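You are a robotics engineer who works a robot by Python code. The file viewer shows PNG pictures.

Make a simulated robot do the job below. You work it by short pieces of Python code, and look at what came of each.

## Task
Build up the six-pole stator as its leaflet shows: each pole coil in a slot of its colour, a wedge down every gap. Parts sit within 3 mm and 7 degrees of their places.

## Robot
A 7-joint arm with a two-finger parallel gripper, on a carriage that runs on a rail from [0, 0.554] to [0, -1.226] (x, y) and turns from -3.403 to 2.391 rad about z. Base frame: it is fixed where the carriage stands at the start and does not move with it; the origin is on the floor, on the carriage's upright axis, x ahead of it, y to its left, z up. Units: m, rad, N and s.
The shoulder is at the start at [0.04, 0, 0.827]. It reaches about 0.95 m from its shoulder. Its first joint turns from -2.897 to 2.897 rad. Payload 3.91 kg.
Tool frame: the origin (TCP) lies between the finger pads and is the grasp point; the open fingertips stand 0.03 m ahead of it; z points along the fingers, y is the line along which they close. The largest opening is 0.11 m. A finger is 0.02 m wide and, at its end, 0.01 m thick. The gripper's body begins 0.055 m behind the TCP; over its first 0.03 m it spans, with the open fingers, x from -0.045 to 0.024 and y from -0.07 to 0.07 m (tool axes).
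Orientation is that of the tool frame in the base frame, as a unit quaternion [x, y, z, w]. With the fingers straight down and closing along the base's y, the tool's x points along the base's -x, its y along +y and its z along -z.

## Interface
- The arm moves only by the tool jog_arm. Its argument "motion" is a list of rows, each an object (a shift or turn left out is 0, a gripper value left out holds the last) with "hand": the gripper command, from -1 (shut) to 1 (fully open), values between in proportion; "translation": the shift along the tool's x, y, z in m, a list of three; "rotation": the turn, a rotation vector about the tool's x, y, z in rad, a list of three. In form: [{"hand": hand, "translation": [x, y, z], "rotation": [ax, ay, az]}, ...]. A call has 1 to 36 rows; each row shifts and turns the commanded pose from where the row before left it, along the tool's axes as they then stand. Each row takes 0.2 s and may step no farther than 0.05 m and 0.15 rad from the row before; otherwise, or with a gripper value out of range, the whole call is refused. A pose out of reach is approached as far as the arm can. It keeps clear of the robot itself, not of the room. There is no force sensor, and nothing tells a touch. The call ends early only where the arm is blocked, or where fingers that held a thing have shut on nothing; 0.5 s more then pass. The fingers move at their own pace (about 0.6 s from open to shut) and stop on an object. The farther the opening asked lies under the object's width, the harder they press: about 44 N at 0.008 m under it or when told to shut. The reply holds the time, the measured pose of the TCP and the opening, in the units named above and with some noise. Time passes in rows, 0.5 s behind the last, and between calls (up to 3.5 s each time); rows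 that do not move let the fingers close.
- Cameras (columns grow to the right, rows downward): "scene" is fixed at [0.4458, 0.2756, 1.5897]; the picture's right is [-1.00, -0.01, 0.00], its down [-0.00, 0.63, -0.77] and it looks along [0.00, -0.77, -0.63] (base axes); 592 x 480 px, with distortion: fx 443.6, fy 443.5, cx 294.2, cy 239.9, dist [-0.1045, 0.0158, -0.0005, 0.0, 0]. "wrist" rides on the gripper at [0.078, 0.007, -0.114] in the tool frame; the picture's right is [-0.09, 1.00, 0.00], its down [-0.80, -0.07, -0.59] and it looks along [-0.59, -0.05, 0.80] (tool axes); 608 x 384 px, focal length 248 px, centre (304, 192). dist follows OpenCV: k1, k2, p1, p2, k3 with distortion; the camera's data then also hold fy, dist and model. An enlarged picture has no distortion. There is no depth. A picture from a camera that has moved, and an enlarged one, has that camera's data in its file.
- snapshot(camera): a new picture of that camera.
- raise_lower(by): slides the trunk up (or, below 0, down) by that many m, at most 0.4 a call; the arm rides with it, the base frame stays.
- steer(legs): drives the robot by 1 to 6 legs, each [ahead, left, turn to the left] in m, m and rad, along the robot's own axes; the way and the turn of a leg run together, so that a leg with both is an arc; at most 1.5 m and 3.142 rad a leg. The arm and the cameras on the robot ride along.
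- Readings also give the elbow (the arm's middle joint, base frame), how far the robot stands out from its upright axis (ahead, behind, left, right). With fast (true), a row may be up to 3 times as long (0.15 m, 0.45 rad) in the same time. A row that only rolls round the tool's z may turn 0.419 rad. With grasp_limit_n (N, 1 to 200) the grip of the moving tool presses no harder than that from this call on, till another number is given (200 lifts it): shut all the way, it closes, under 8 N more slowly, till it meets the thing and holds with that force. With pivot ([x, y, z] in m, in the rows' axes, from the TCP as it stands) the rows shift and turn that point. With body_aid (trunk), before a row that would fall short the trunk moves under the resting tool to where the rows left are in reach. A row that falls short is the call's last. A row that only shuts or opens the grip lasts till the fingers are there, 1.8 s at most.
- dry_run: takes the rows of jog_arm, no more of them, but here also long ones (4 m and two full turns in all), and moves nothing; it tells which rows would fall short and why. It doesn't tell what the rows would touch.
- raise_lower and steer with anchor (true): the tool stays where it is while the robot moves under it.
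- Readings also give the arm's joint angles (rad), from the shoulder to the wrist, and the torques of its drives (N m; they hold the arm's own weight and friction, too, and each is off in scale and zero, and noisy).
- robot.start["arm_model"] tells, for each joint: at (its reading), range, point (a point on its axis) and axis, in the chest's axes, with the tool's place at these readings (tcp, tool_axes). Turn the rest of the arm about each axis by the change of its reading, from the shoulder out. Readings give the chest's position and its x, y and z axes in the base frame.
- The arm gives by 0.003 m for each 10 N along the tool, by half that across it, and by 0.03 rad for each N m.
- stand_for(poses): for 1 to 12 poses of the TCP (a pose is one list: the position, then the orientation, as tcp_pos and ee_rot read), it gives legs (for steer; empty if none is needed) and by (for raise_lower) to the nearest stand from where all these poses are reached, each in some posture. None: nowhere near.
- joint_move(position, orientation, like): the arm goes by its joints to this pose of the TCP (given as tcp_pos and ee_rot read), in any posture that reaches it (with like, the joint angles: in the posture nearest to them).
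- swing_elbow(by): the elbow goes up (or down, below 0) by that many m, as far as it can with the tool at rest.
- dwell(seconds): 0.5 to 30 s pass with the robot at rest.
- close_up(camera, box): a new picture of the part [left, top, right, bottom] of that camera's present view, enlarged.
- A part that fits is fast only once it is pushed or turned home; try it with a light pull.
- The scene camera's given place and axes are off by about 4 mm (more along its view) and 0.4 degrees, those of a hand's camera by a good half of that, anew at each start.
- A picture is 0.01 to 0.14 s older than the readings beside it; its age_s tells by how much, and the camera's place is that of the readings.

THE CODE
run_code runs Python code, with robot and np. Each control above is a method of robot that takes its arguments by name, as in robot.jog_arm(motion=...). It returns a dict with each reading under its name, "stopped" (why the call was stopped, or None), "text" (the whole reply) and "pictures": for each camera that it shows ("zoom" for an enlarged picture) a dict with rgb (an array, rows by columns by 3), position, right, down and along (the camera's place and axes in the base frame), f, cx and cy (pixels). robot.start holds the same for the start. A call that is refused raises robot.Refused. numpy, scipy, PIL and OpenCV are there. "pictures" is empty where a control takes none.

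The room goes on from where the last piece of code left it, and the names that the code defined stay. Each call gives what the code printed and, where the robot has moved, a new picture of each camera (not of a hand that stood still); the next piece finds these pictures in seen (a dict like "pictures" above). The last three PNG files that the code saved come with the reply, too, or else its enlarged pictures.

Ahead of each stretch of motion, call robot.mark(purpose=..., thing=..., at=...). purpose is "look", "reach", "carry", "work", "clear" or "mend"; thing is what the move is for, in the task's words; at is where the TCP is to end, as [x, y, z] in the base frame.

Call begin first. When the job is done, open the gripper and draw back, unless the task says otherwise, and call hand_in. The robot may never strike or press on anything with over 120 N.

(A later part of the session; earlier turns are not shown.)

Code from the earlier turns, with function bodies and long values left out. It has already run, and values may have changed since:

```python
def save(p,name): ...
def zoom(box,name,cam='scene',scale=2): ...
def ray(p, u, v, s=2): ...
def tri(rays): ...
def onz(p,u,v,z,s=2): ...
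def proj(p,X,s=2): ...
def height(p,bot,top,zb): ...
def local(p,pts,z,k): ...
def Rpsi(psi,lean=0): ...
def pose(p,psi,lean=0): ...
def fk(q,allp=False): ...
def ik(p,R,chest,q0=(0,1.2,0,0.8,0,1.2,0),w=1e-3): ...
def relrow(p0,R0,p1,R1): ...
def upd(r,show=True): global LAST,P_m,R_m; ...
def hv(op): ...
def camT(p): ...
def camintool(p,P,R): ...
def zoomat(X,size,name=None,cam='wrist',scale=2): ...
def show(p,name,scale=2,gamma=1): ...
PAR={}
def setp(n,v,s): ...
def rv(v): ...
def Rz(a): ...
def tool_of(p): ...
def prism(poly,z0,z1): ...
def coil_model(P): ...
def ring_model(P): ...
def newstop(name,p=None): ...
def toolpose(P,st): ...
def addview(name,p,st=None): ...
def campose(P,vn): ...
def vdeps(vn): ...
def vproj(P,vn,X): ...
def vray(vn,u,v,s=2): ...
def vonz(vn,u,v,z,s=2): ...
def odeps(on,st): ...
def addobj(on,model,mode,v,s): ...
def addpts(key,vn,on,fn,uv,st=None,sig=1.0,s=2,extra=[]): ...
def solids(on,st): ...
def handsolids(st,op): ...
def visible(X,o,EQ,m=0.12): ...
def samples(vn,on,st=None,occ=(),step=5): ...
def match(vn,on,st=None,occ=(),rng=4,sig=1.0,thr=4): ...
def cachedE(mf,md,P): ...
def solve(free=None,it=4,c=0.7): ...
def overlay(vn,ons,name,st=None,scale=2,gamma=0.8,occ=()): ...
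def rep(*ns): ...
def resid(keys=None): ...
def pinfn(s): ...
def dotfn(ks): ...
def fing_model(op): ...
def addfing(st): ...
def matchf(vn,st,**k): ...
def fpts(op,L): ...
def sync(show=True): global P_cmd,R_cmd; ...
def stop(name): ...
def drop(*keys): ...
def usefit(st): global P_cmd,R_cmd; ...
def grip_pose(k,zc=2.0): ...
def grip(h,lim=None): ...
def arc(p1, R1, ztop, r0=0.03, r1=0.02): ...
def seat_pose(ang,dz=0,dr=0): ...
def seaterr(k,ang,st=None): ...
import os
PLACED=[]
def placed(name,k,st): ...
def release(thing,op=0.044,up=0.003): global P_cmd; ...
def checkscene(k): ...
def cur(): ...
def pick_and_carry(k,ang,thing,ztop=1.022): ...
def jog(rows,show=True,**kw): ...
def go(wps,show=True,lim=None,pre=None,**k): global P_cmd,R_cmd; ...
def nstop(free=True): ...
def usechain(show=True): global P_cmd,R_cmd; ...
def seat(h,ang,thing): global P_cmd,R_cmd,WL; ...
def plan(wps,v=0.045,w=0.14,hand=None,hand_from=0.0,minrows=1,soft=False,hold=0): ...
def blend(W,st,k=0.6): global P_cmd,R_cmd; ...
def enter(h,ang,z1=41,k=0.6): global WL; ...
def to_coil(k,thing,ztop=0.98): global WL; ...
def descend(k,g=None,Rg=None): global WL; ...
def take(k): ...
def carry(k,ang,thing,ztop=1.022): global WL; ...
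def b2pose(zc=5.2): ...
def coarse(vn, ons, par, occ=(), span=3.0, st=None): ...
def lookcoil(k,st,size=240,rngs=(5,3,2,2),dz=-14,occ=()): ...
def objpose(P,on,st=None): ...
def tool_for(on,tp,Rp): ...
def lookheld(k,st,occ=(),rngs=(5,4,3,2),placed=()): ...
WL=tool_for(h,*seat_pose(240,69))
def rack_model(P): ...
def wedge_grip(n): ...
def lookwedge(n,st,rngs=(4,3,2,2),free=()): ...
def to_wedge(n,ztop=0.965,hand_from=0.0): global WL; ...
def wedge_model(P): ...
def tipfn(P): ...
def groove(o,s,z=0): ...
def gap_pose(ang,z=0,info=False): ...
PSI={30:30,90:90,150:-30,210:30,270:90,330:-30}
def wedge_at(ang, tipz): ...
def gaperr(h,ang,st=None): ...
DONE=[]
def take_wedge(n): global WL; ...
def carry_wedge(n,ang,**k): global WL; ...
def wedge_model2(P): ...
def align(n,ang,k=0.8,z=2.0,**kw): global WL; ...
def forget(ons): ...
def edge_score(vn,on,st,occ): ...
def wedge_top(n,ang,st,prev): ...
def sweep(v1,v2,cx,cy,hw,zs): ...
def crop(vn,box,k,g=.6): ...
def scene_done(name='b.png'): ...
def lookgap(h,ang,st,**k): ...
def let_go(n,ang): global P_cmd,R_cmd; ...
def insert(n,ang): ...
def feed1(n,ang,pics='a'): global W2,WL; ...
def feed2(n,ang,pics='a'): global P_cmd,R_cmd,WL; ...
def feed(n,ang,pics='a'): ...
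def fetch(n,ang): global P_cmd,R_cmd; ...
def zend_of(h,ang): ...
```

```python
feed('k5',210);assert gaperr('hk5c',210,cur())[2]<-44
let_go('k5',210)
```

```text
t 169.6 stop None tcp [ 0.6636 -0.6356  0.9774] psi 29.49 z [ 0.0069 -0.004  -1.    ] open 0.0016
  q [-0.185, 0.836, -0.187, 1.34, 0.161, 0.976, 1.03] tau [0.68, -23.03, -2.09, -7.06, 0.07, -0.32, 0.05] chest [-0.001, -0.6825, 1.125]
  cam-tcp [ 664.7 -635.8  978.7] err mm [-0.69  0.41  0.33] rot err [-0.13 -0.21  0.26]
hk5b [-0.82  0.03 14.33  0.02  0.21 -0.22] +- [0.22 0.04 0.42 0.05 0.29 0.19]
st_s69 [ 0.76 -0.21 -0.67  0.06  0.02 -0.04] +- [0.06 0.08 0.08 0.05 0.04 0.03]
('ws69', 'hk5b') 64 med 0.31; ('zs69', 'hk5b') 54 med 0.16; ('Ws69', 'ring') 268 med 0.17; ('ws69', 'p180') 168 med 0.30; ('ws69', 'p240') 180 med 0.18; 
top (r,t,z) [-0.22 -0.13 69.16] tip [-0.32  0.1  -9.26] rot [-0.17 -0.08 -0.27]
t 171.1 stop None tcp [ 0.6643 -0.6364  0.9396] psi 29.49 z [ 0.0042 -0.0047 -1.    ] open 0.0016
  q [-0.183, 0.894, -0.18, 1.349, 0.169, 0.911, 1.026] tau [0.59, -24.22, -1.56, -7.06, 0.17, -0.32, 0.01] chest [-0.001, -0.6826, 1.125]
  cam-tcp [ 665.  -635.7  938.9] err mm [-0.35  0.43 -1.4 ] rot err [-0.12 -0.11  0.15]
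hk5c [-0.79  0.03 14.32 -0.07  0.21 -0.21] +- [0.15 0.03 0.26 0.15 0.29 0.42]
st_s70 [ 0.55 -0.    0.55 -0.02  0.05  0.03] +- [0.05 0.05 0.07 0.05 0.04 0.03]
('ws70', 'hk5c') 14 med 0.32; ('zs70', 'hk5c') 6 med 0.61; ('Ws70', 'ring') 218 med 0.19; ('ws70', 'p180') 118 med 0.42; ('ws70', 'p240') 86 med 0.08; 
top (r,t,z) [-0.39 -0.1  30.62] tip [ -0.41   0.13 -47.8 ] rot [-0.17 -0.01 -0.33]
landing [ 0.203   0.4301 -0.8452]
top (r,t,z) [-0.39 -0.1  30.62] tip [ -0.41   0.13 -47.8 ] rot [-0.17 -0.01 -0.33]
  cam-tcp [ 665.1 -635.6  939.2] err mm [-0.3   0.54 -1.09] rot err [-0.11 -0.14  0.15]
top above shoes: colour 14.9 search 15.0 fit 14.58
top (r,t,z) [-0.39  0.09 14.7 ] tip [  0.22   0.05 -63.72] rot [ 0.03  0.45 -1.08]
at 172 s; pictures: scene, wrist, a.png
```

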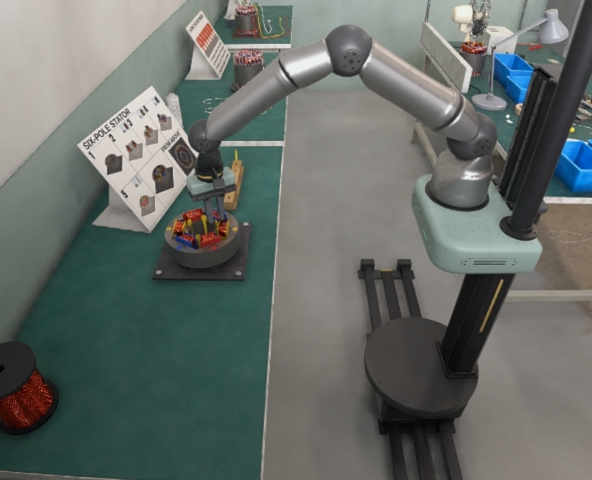

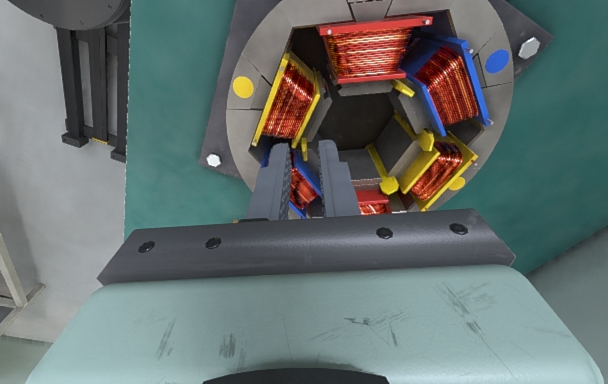

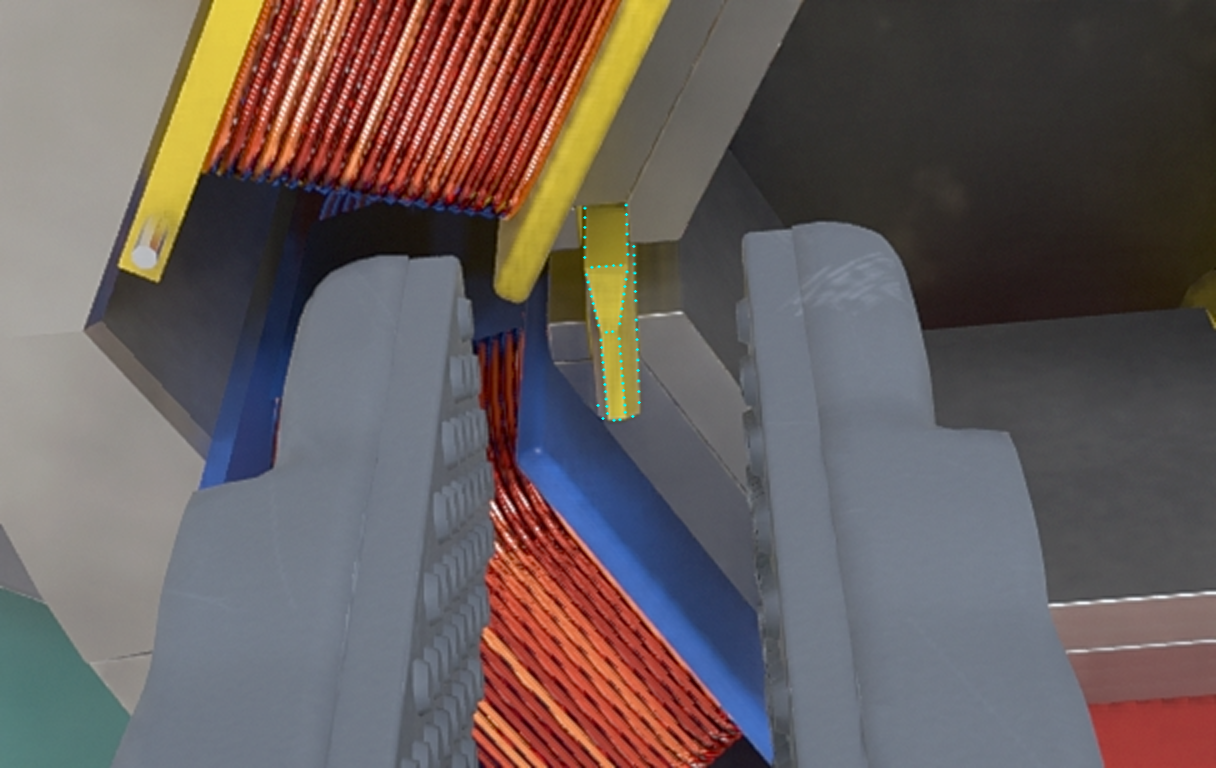

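```python
fetch('k6',150);os.remove('b.png')
```

```text
t 175.1 stop None tcp [ 0.6603 -1.0246  0.9457] psi 0.00 z [-0.0014  0.0014 -1.    ] open 0.0177
  q [0.401, 1.154, -0.288, 0.813, 0.283, 1.204, 0.953] tau [0.43, -26.97, -2.32, -7.35, 0.09, -0.3, 0.04] chest [-0.0011, -0.6825, 1.125]
  cam-tcp [  660.6 -1025.6   946. ] err mm [-0.6   1.49  0.65] rot err [0.06 0.04 0.04]
k6 [  659.97 -1027.02   904.9     -0.08    -1.16    -0.25] +- [0.04 0.11 0.13 0.23 0.06 0.17]
st_s72 [ 1.33 -1.68 -0.47 -0.05  0.05 -0.05] +- [0.06 0.21 0.38 0.06 0.04 0.06]
('ws72', 'k6') 79 med 0.22; ('ws72', 'rack') 49 med 0.20; ('zs72', 'k6') 54 med 0.25; 
landing [ 0.7275 -0.1925  0.1846]
d270 top (r,t,z) [-0.47  0.7  14.78] tip [ -0.57   1.43 -63.64] rot [-0.53 -0.07  0.4 ]
d30 top (r,t,z) [-0.03  0.17 14.01] tip [  0.2    0.25 -64.41] rot [ 0.06 -0.17 -0.43]
d330 top (r,t,z) [-0.31  0.06 14.56] tip [ -0.16  -0.11 -63.86] rot [-0.13 -0.1   1.37]
d90 top (r,t,z) [-0.08 -0.52 14.4 ] tip [  0.23  -0.9  -64.02] rot [-0.28 -0.23 -1.57]
d210 top (r,t,z) [-0.4   0.06 14.58] tip [  0.2    0.14 -63.84] rot [-0.06  0.43 -1.07]
  cam-tcp [  658.8 -1027.6   919.7] err mm [-2.43 -0.53 -0.68] rot err [ 0.06 -0.02 -0.07]
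k6 [  659.97 -1027.02   904.91    -0.01    -1.16    -0.23] +- [0.03 0.09 0.13 0.21 0.05 0.14]
st_s73 [ 1.23 -0.14 -0.03 -0.02  0.08 -0.  ] +- [0.04 0.21 0.34 0.06 0.04 0.05]
('ws73', 'k6') 92 med 0.18; ('ws73', 'rack') 38 med 0.19; ('zs73', 'k6') 55 med 0.23; 
grip err [-1.1993 -0.6747 -0.7136]
t 177.4 stop None tcp [ 0.6587 -1.0252  0.9199] psi 0.00 z [ 0.0071 -0.0014 -1.    ] open 0.0016
  q [0.4, 1.175, -0.281, 0.845, 0.288, 1.145, 0.944] tau [0.47, -26.28, -2.74, -6.5, -0.13, 0.45, 0.13] chest [-0.0009, -0.6826, 1.125]
t 182.1 stop None tcp [ 0.6633 -0.595   0.9926] psi -30.67 z [ 0.0017  0.001  -1.    ] open 0.0016
  q [-0.368, 0.853, -0.396, 1.312, 0.344, 1.04, 2.035] tau [0.9, -23.0, -2.87, -7.62, 0.09, -0.25, 0.12] chest [-0.0009, -0.6825, 1.125]
  cam-tcp [ 663.5 -593.5  993.6] err mm [-2.17  2.75 -0.01] rot err [ 0.   -0.17  0.01]
hk6 [ 0.98 -0.05 14.63 -0.14 -1.11  0.28] +- [0.11 0.04 0.18 0.04 0.09 0.19]
st_s74 [ 0.82 -1.   -0.18  0.02 -0.    0.04] +- [0.07 0.1  0.09 0.05 0.04 0.03]
('ws74', 'hk6') 74 med 0.30; ('zs74', 'hk6') 63 med 0.23; ('Ws74', 'ring') 265 med 0.18; ('ws74', 'p120') 134 med 0.29; ('ws74', 'p180') 225 med 0.21; 
top (r,t,z) [ 2.05 -1.17 84.22] tip [1.69 0.15 5.81] rot [-0.97 -0.27 -1.01]
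landing [-1.357   1.7503 -0.1861]
150 0 [41.15 -4.57 -0.05] [41.41  4.89 -0.06]
at 182 s; pictures: scene, wrist, a.png
```

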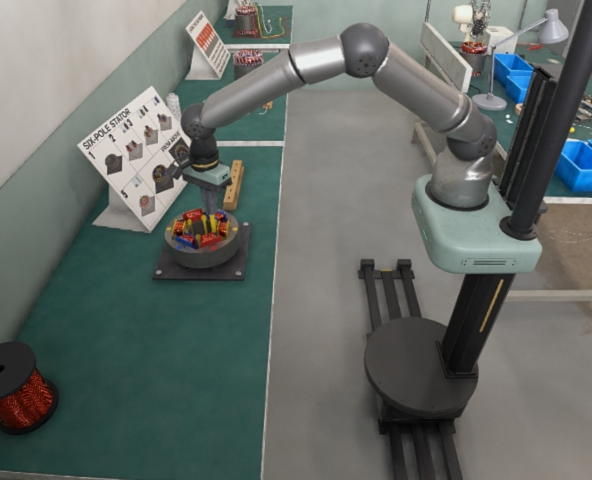

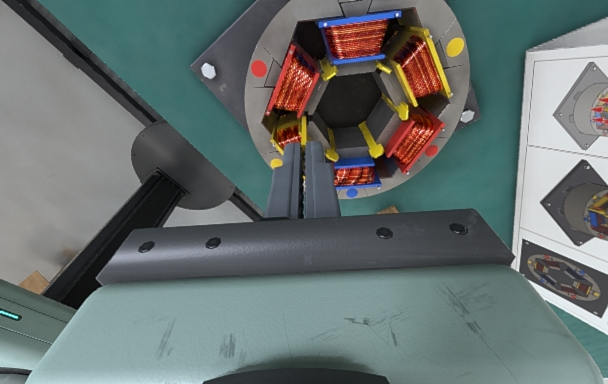

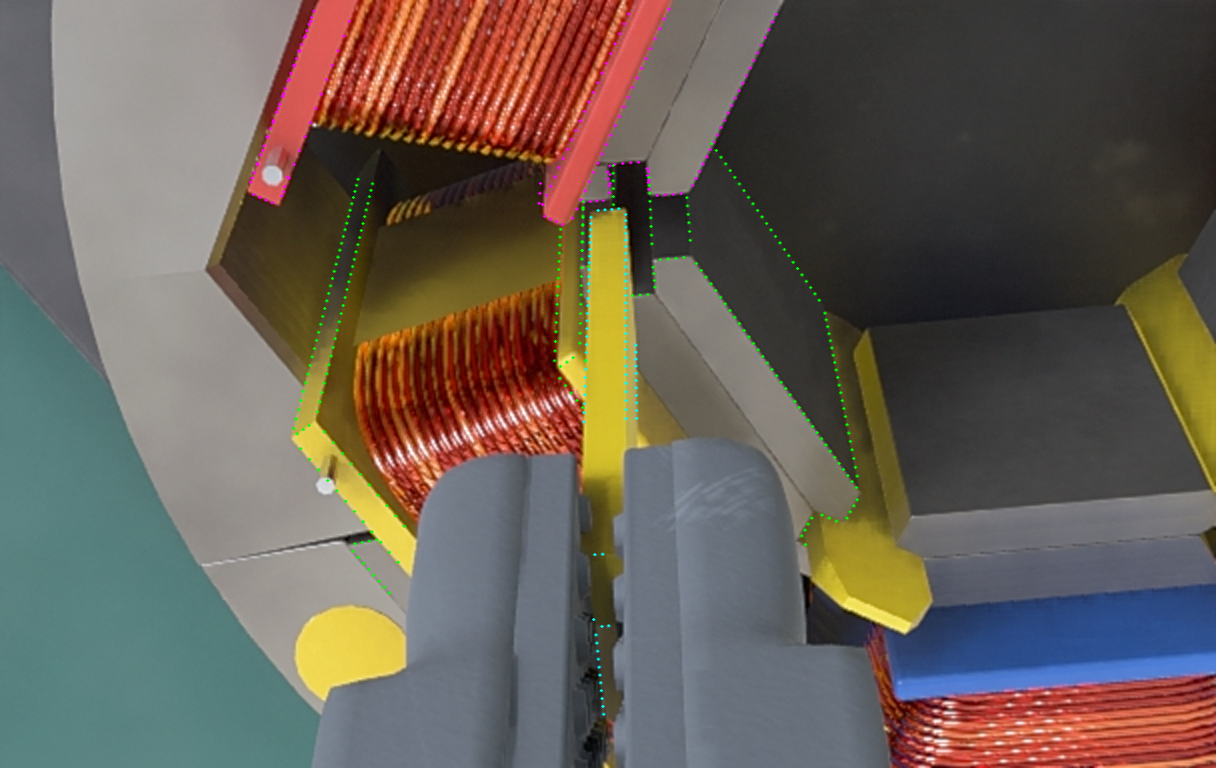

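```python
tip=align('k6',150,pics='a');assert abs(tip[0])<0.75 and abs(tip[1])<1.2
feed('k6',150);assert gaperr('hk6c',150,cur())[2]<-44
let_go('k6',150)
```

```text
cam-tcp [ 663.6 -596.2  989.1] err mm [-1.88  0.62 -0.49] rot err [-0.17 -0.23  0.09]
hk6 [ 0.98 -0.05 14.65 -0.14 -1.14  0.27] +- [0.07 0.03 0.12 0.03 0.06 0.14]
st_s75 [ 1.56  0.27  0.5   0.06 -0.07  0.05] +- [0.06 0.09 0.09 0.05 0.04 0.03]
('ws75', 'hk6') 73 med 0.29; ('zs75', 'hk6') 51 med 0.25; ('Ws75', 'ring') 278 med 0.16; ('ws75', 'p120') 146 med 0.30; ('ws75', 'p180') 219 med 0.20; 
top (r,t,z) [ 0.62 -0.67 80.46] tip [ 0.2  -0.71  2.04] rot [ 0.03 -0.31 -0.47]
t 184.3 stop None tcp [ 0.6628 -0.5967  0.9777] psi -30.77 z [ 0.0072  0.0156 -0.9999] open 0.0016
  q [-0.353, 0.871, -0.38, 1.321, 0.361, 1.009, 2.016] tau [1.57, -22.62, -2.83, -6.36, 0.14, -0.23, 0.03] chest [-0.001, -0.6825, 1.1249]
  cam-tcp [ 663.7 -596.4  978.3] err mm [-1.71  0.41 -0.27] rot err [-0.14  0.09 -0.14]
hk6b [ 0.95 -0.03 14.75 -0.22 -1.24 -0.09] +- [0.16 0.04 0.32 0.04 0.19 0.19]
st_s76 [ 1.41 -0.22 -0.23  0.04 -0.01  0.1 ] +- [0.07 0.08 0.08 0.05 0.04 0.03]
('ws76', 'hk6b') 68 med 0.27; ('zs76', 'hk6b') 45 med 0.20; ('Ws76', 'ring') 263 med 0.17; ('ws76', 'p120') 137 med 0.26; ('ws76', 'p180') 190 med 0.20; 
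top (r,t,z) [ 0.3   0.03 68.96] tip [ 0.21  0.35 -9.46] rot [-0.23 -0.06 -0.64]
t 185.6 stop None tcp [ 0.6644 -0.5974  0.9388] psi -30.77 z [ 0.0107  0.0176 -0.9998] open 0.0016
  q [-0.344, 0.92, -0.363, 1.342, 0.38, 0.935, 2.0] tau [1.14, -22.34, -3.04, -4.79, 0.02, 0.35, 0.05] chest [-0.0009, -0.6825, 1.125]
  cam-tcp [ 663.8 -596.8  939.5] err mm [-1.69  0.04 -0.84] rot err [ 0.06 -0.04  0.1 ]
hk6c [ 0.95 -0.05 14.76 -0.44 -1.3   0.05] +- [0.16 0.04 0.26 0.13 0.3  0.43]
st_s77 [ 0.83 -0.04  0.03  0.01 -0.09 -0.04] +- [0.05 0.05 0.07 0.05 0.04 0.03]
('ws77', 'hk6c') 20 med 0.34; ('Ws77', 'ring') 223 med 0.16; ('ws77', 'p120') 131 med 0.24; ('ws77', 'p180') 96 med 0.11; 
top (r,t,z) [ 0.53  0.27 30.39] tip [  0.01   0.32 -48.03] rot [-0.04 -0.38 -0.7 ]
landing [-0.8598  0.0025 -0.8108]
top (r,t,z) [ 0.53  0.27 30.39] tip [  0.01   0.32 -48.03] rot [-0.04 -0.38 -0.7 ]
  cam-tcp [ 664.  -597.8  940.1] err mm [-1.49 -0.94 -0.18] rot err [-0.07 -0.14  0.  ]
top above shoes: colour 35.8 search 8.0 fit 8.17
top (r,t,z) [0.06 0.11 7.53] tip [ -0.13   0.06 -70.89] rot [ 0.03 -0.14  1.02]
at 186 s; pictures: scene, wrist, a.png
```

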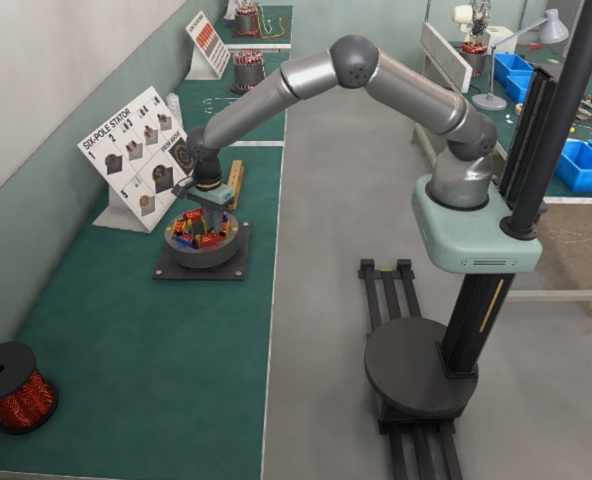

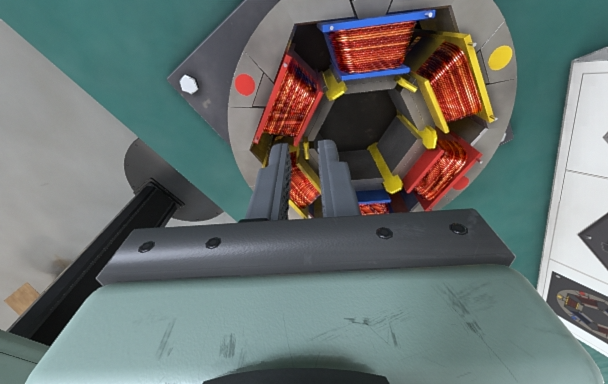

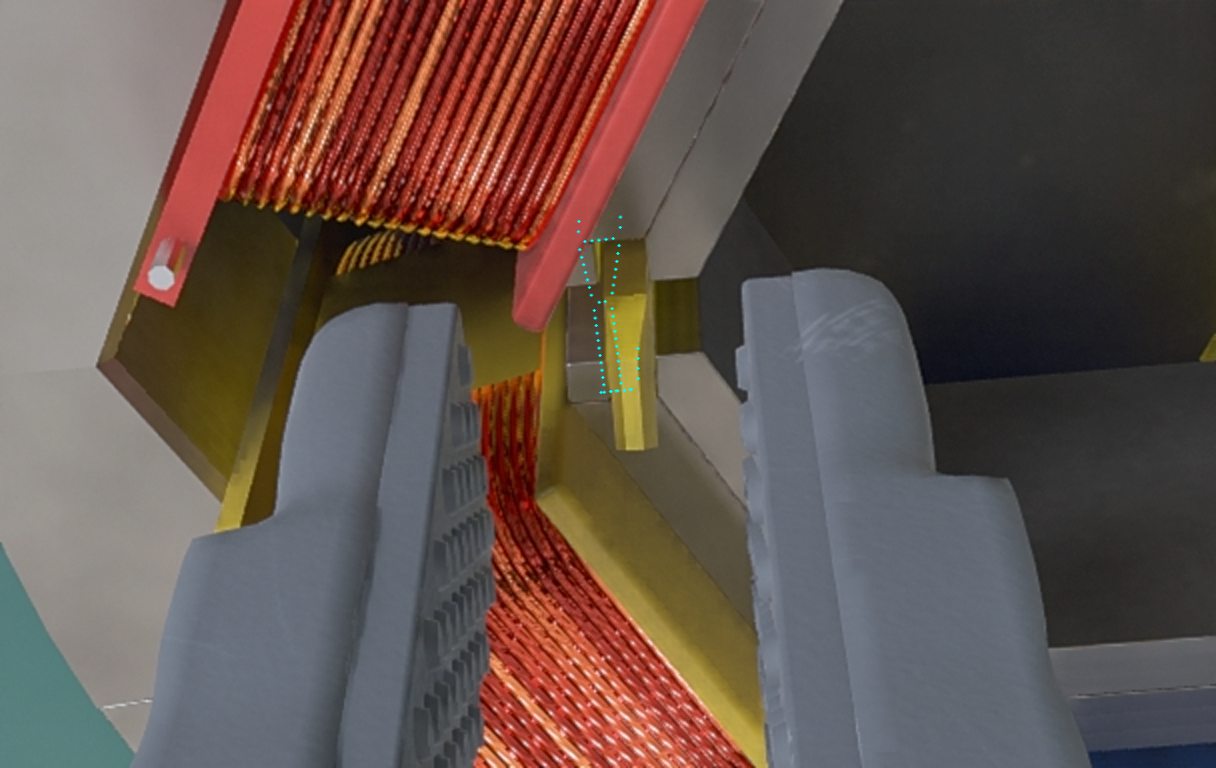

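```python
def final_fit(st,views,reset=True):
    forget(PLACED+DONE)
    if reset:
        for o in PLACED:
            t,R=seat_pose(int(o[1:]));addobj(o,'coil','free',[*t,0,0,int(o[1:])],[1.5,1.5,1.5,1,1,2])
        for d in DONE:
            a=int(d[1:]);c,_=gap_pose(a);addobj(d,'wedge','free',[c[0],c[1],c[2]+14.5,0,0,PSI[a]],[1,1,3,1,1,4])
    occ=['ring']+PLACED+DONE;PAR['st_'+st][:]=0;coarse('W'+st,['ring']+PLACED,'st_'+st,occ,3.5)
    for rng in (4,3,2,2):
        for v in views:
            for o in occ: match(v+st,o,st,rng=rng*(2 if v=='w' else 1),occ=occ)
        solve(['st_'+st]+PLACED+DONE,c=rng/3,it=3)
    for o in PLACED: print(o,end=' ');seaterr(o,int(o[1:]))
    for d in DONE: print(d,end=' ');gaperr(d,int(d[1:]))
st=cur();final_fit(st,'Wwz');overlay('w'+st,['d150'],'a.png',occ=PLACED+['ring']);
```

```text
p300 top (r,t,z) [0.32 0.19 0.28] dovetail foot [  1.13  -0.08 -49.72] rot [-0.3  -0.94 -0.07]
p120 top (r,t,z) [-0.08 -0.21 -0.17] dovetail foot [ -0.3   -0.27 -50.17] rot [-0.06  0.26 -0.6 ]
p0 top (r,t,z) [-0.03  0.16  0.07] dovetail foot [  0.06   0.12 -49.93] rot [-0.05 -0.1   0.52]
p180 top (r,t,z) [ 0.29  0.1  -0.13] dovetail foot [  0.45   0.06 -50.13] rot [-0.05 -0.18  0.03]
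p60 top (r,t,z) [-0.05 -0.32  0.12] dovetail foot [ -0.02  -0.36 -49.88] rot [-0.05 -0.03  0.87]
p240 top (r,t,z) [ 0.39 -0.39 -0.21] dovetail foot [  0.42  -0.71 -50.2 ] rot [-0.37 -0.04 -0.23]
d270 top (r,t,z) [-0.45  0.77 14.79] tip [ -0.61   0.8  -63.63] rot [-0.03 -0.12  0.39]
d30 top (r,t,z) [-0.02 -0.13 14.04] tip [  0.03  -0.26 -64.38] rot [-0.1  -0.04 -1.59]
d330 top (r,t,z) [-0.23 -0.08 14.39] tip [  0.06  -0.3  -64.03] rot [-0.16 -0.21  0.73]
d90 top (r,t,z) [-0.26 -0.46 14.2 ] tip [  0.21  -0.88 -64.22] rot [-0.31 -0.35 -1.15]
d210 top (r,t,z) [-0.36  0.06 14.67] tip [ -0.32   0.05 -63.75] rot [0.01 0.03 0.02]
d150 top (r,t,z) [-0.24 -0.11 14.42] tip [ -0.17   0.72 -64.  ] rot [-0.6   0.05 -1.11]
at 186 s; pictures: a.png
```

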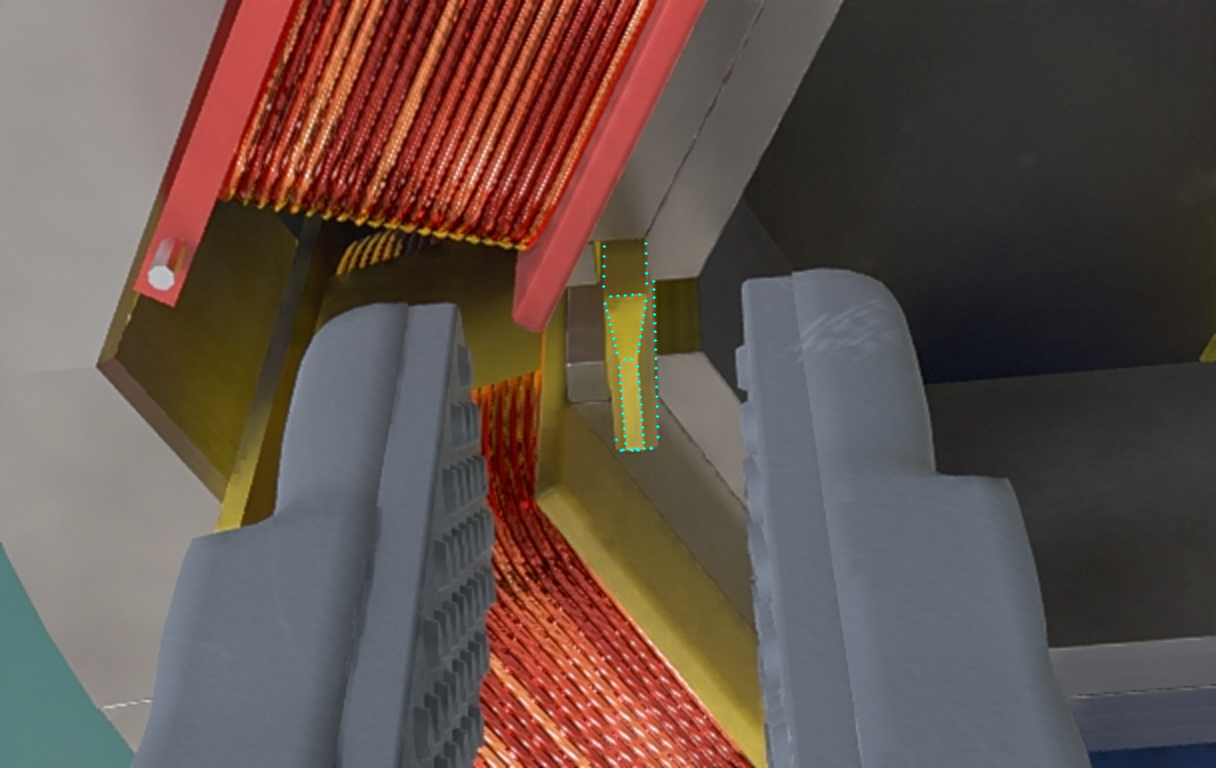

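```python
P_cmd,R_cmd=WL
end=P_cmd+[-0.03,-0.04,0.14]
robot.mark(purpose='clear',thing='six-pole stator',at=end.tolist())
r=go([(P_cmd+[0,0,0.035],R_cmd),(end,R_cmd)],soft=True,hand=1.0,hand_from=0.3)
st=nstop();c=PAR['ring'][:3]/1000
addview('W'+st,zoomat(c,300,'a.png'),st);addview('z'+st,zoomat(c,95,'b.png','scene'))
final_fit(st,'Wz')
```

```text
t 188.4 stop None tcp [ 0.633  -0.6375  1.0796] psi -30.66 z [ 0.0025  0.0198 -0.9998] open 0.1096
  q [-0.339, 0.667, -0.429, 1.396, 0.309, 1.138, 1.974] tau [0.78, -20.39, -2.78, -7.66, 0.13, -0.24, 0.1] chest [-0.0011, -0.6826, 1.125]
  cam-tcp [ 634.1 -638.4 1079.3] err mm [-1.45 -1.56 -1.03] rot err [-0.07  0.3   0.02]
p300 top (r,t,z) [0.28 0.23 0.15] dovetail foot [  0.8    0.16 -49.84] rot [-0.08 -0.6   0.12]
p120 top (r,t,z) [-0.04 -0.26 -0.03] dovetail foot [  0.16  -0.26 -50.03] rot [ 0.   -0.23 -0.73]
p0 top (r,t,z) [-0.09  0.23 -0.02] dovetail foot [ -0.06   0.33 -50.02] rot [ 0.12 -0.03  0.62]
p180 top (r,t,z) [ 0.33 -0.    0.06] dovetail foot [  0.33   0.03 -49.94] rot [ 0.04  0.   -0.03]
p60 top (r,t,z) [-0.36 -0.67 -0.23] dovetail foot [ -0.28  -0.84 -50.23] rot [-0.2  -0.09  0.97]
p240 top (r,t,z) [ 0.28 -0.49  0.06] dovetail foot [  0.53  -0.43 -49.94] rot [ 0.07 -0.28 -0.1 ]
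d270 top (r,t,z) [-0.2   0.81 14.53] tip [ -0.27   1.2  -63.89] rot [-0.29 -0.05  0.66]
d30 top (r,t,z) [ 0.04  0.52 14.25] tip [  0.01   0.48 -64.17] rot [-0.03  0.02 -1.73]
d330 top (r,t,z) [-0.16 -0.08 14.35] tip [ -0.09  -0.12 -64.07] rot [-0.03 -0.06  0.73]
d90 top (r,t,z) [ 0.89 -0.26 15.12] tip [  0.97  -0.56 -63.3 ] rot [-0.22 -0.06  0.47]
d210 top (r,t,z) [-0.31  0.29 14.32] tip [ -0.43   0.3  -64.1 ] rot [-0.   -0.08 -0.66]
d150 top (r,t,z) [-0.21 -0.06 14.39] tip [ -0.42  -0.03 -64.03] rot [-0.02 -0.15 -1.09]
at 188 s; pictures: scene, wrist, a.png, b.png
```

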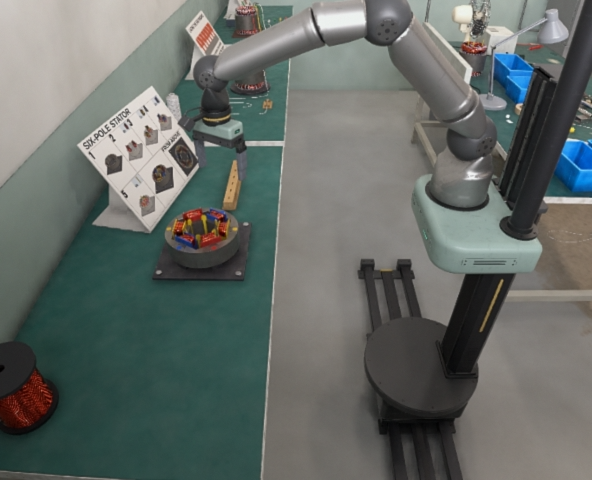

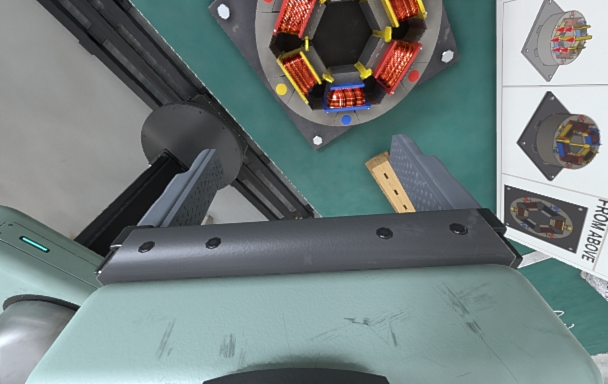

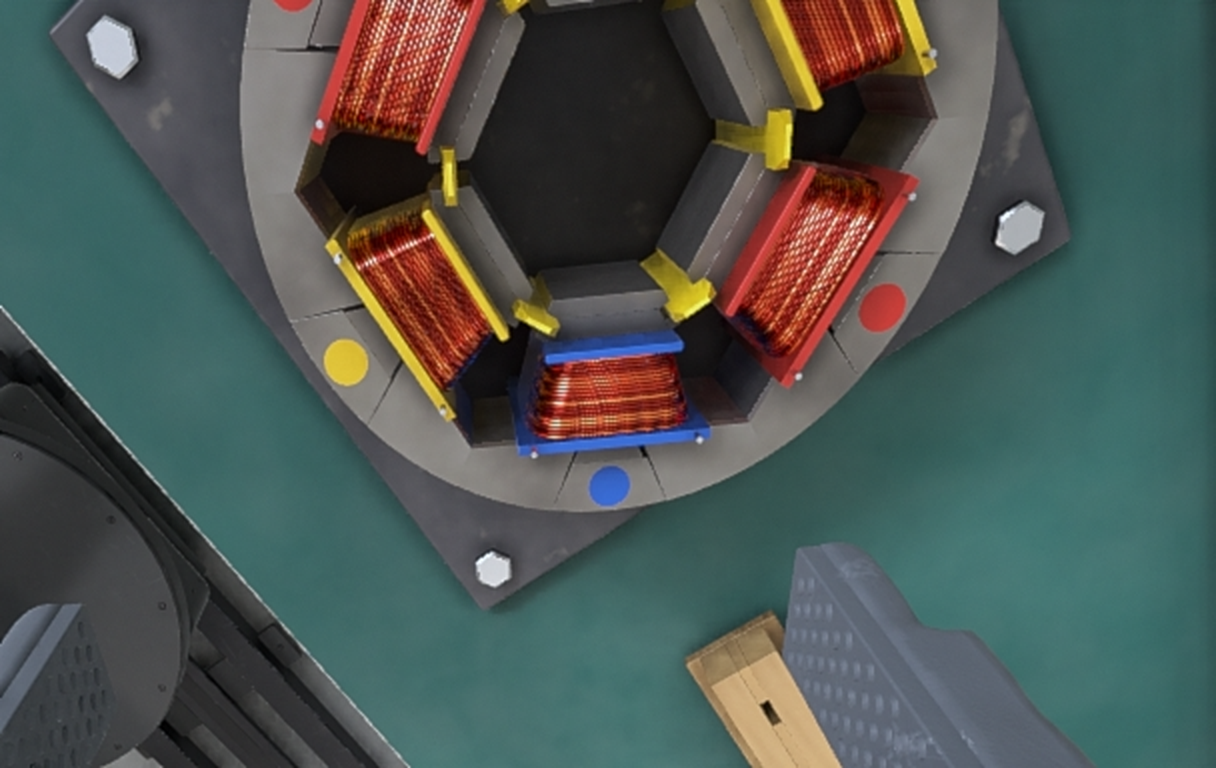

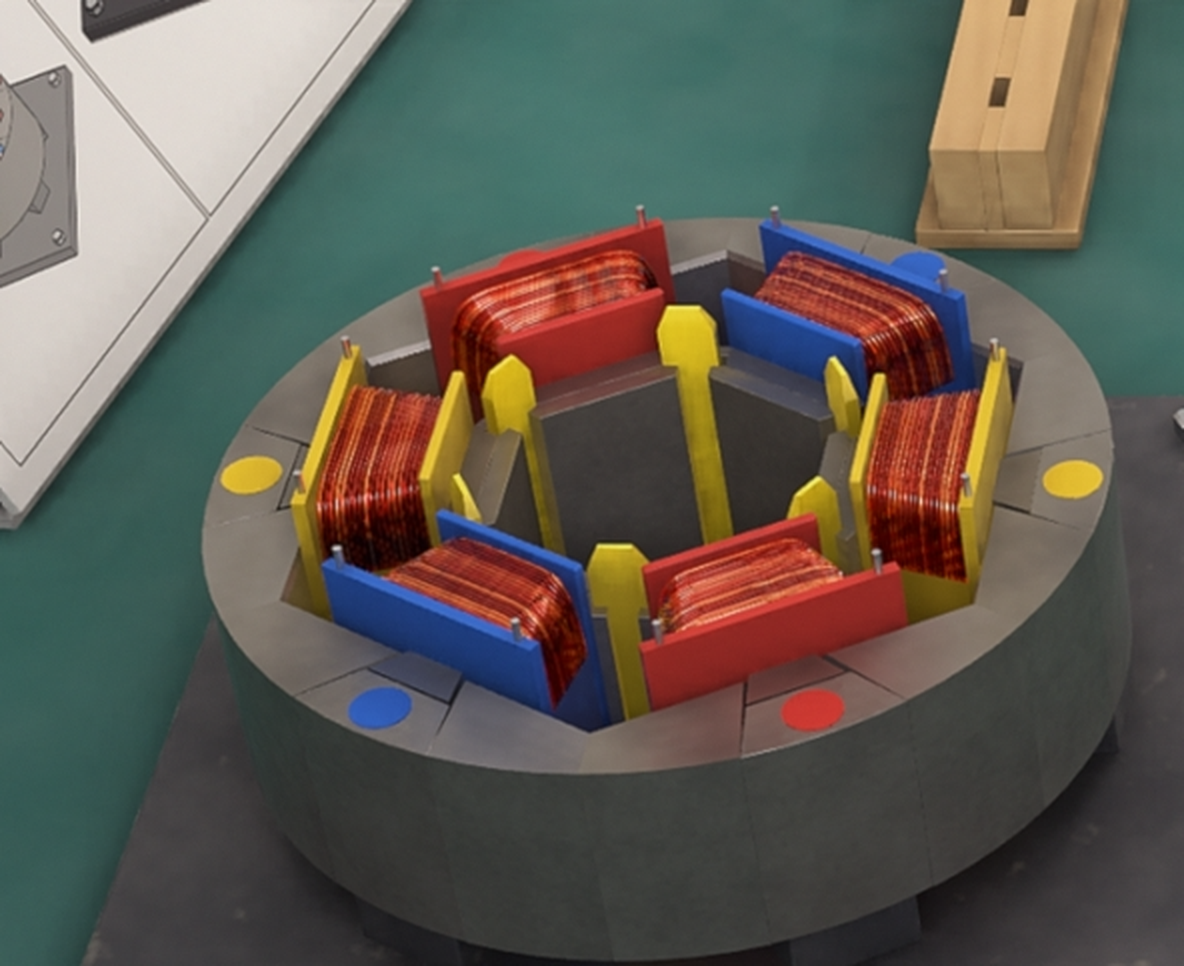

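Request:
hand_in()

```text
Handed in.
```

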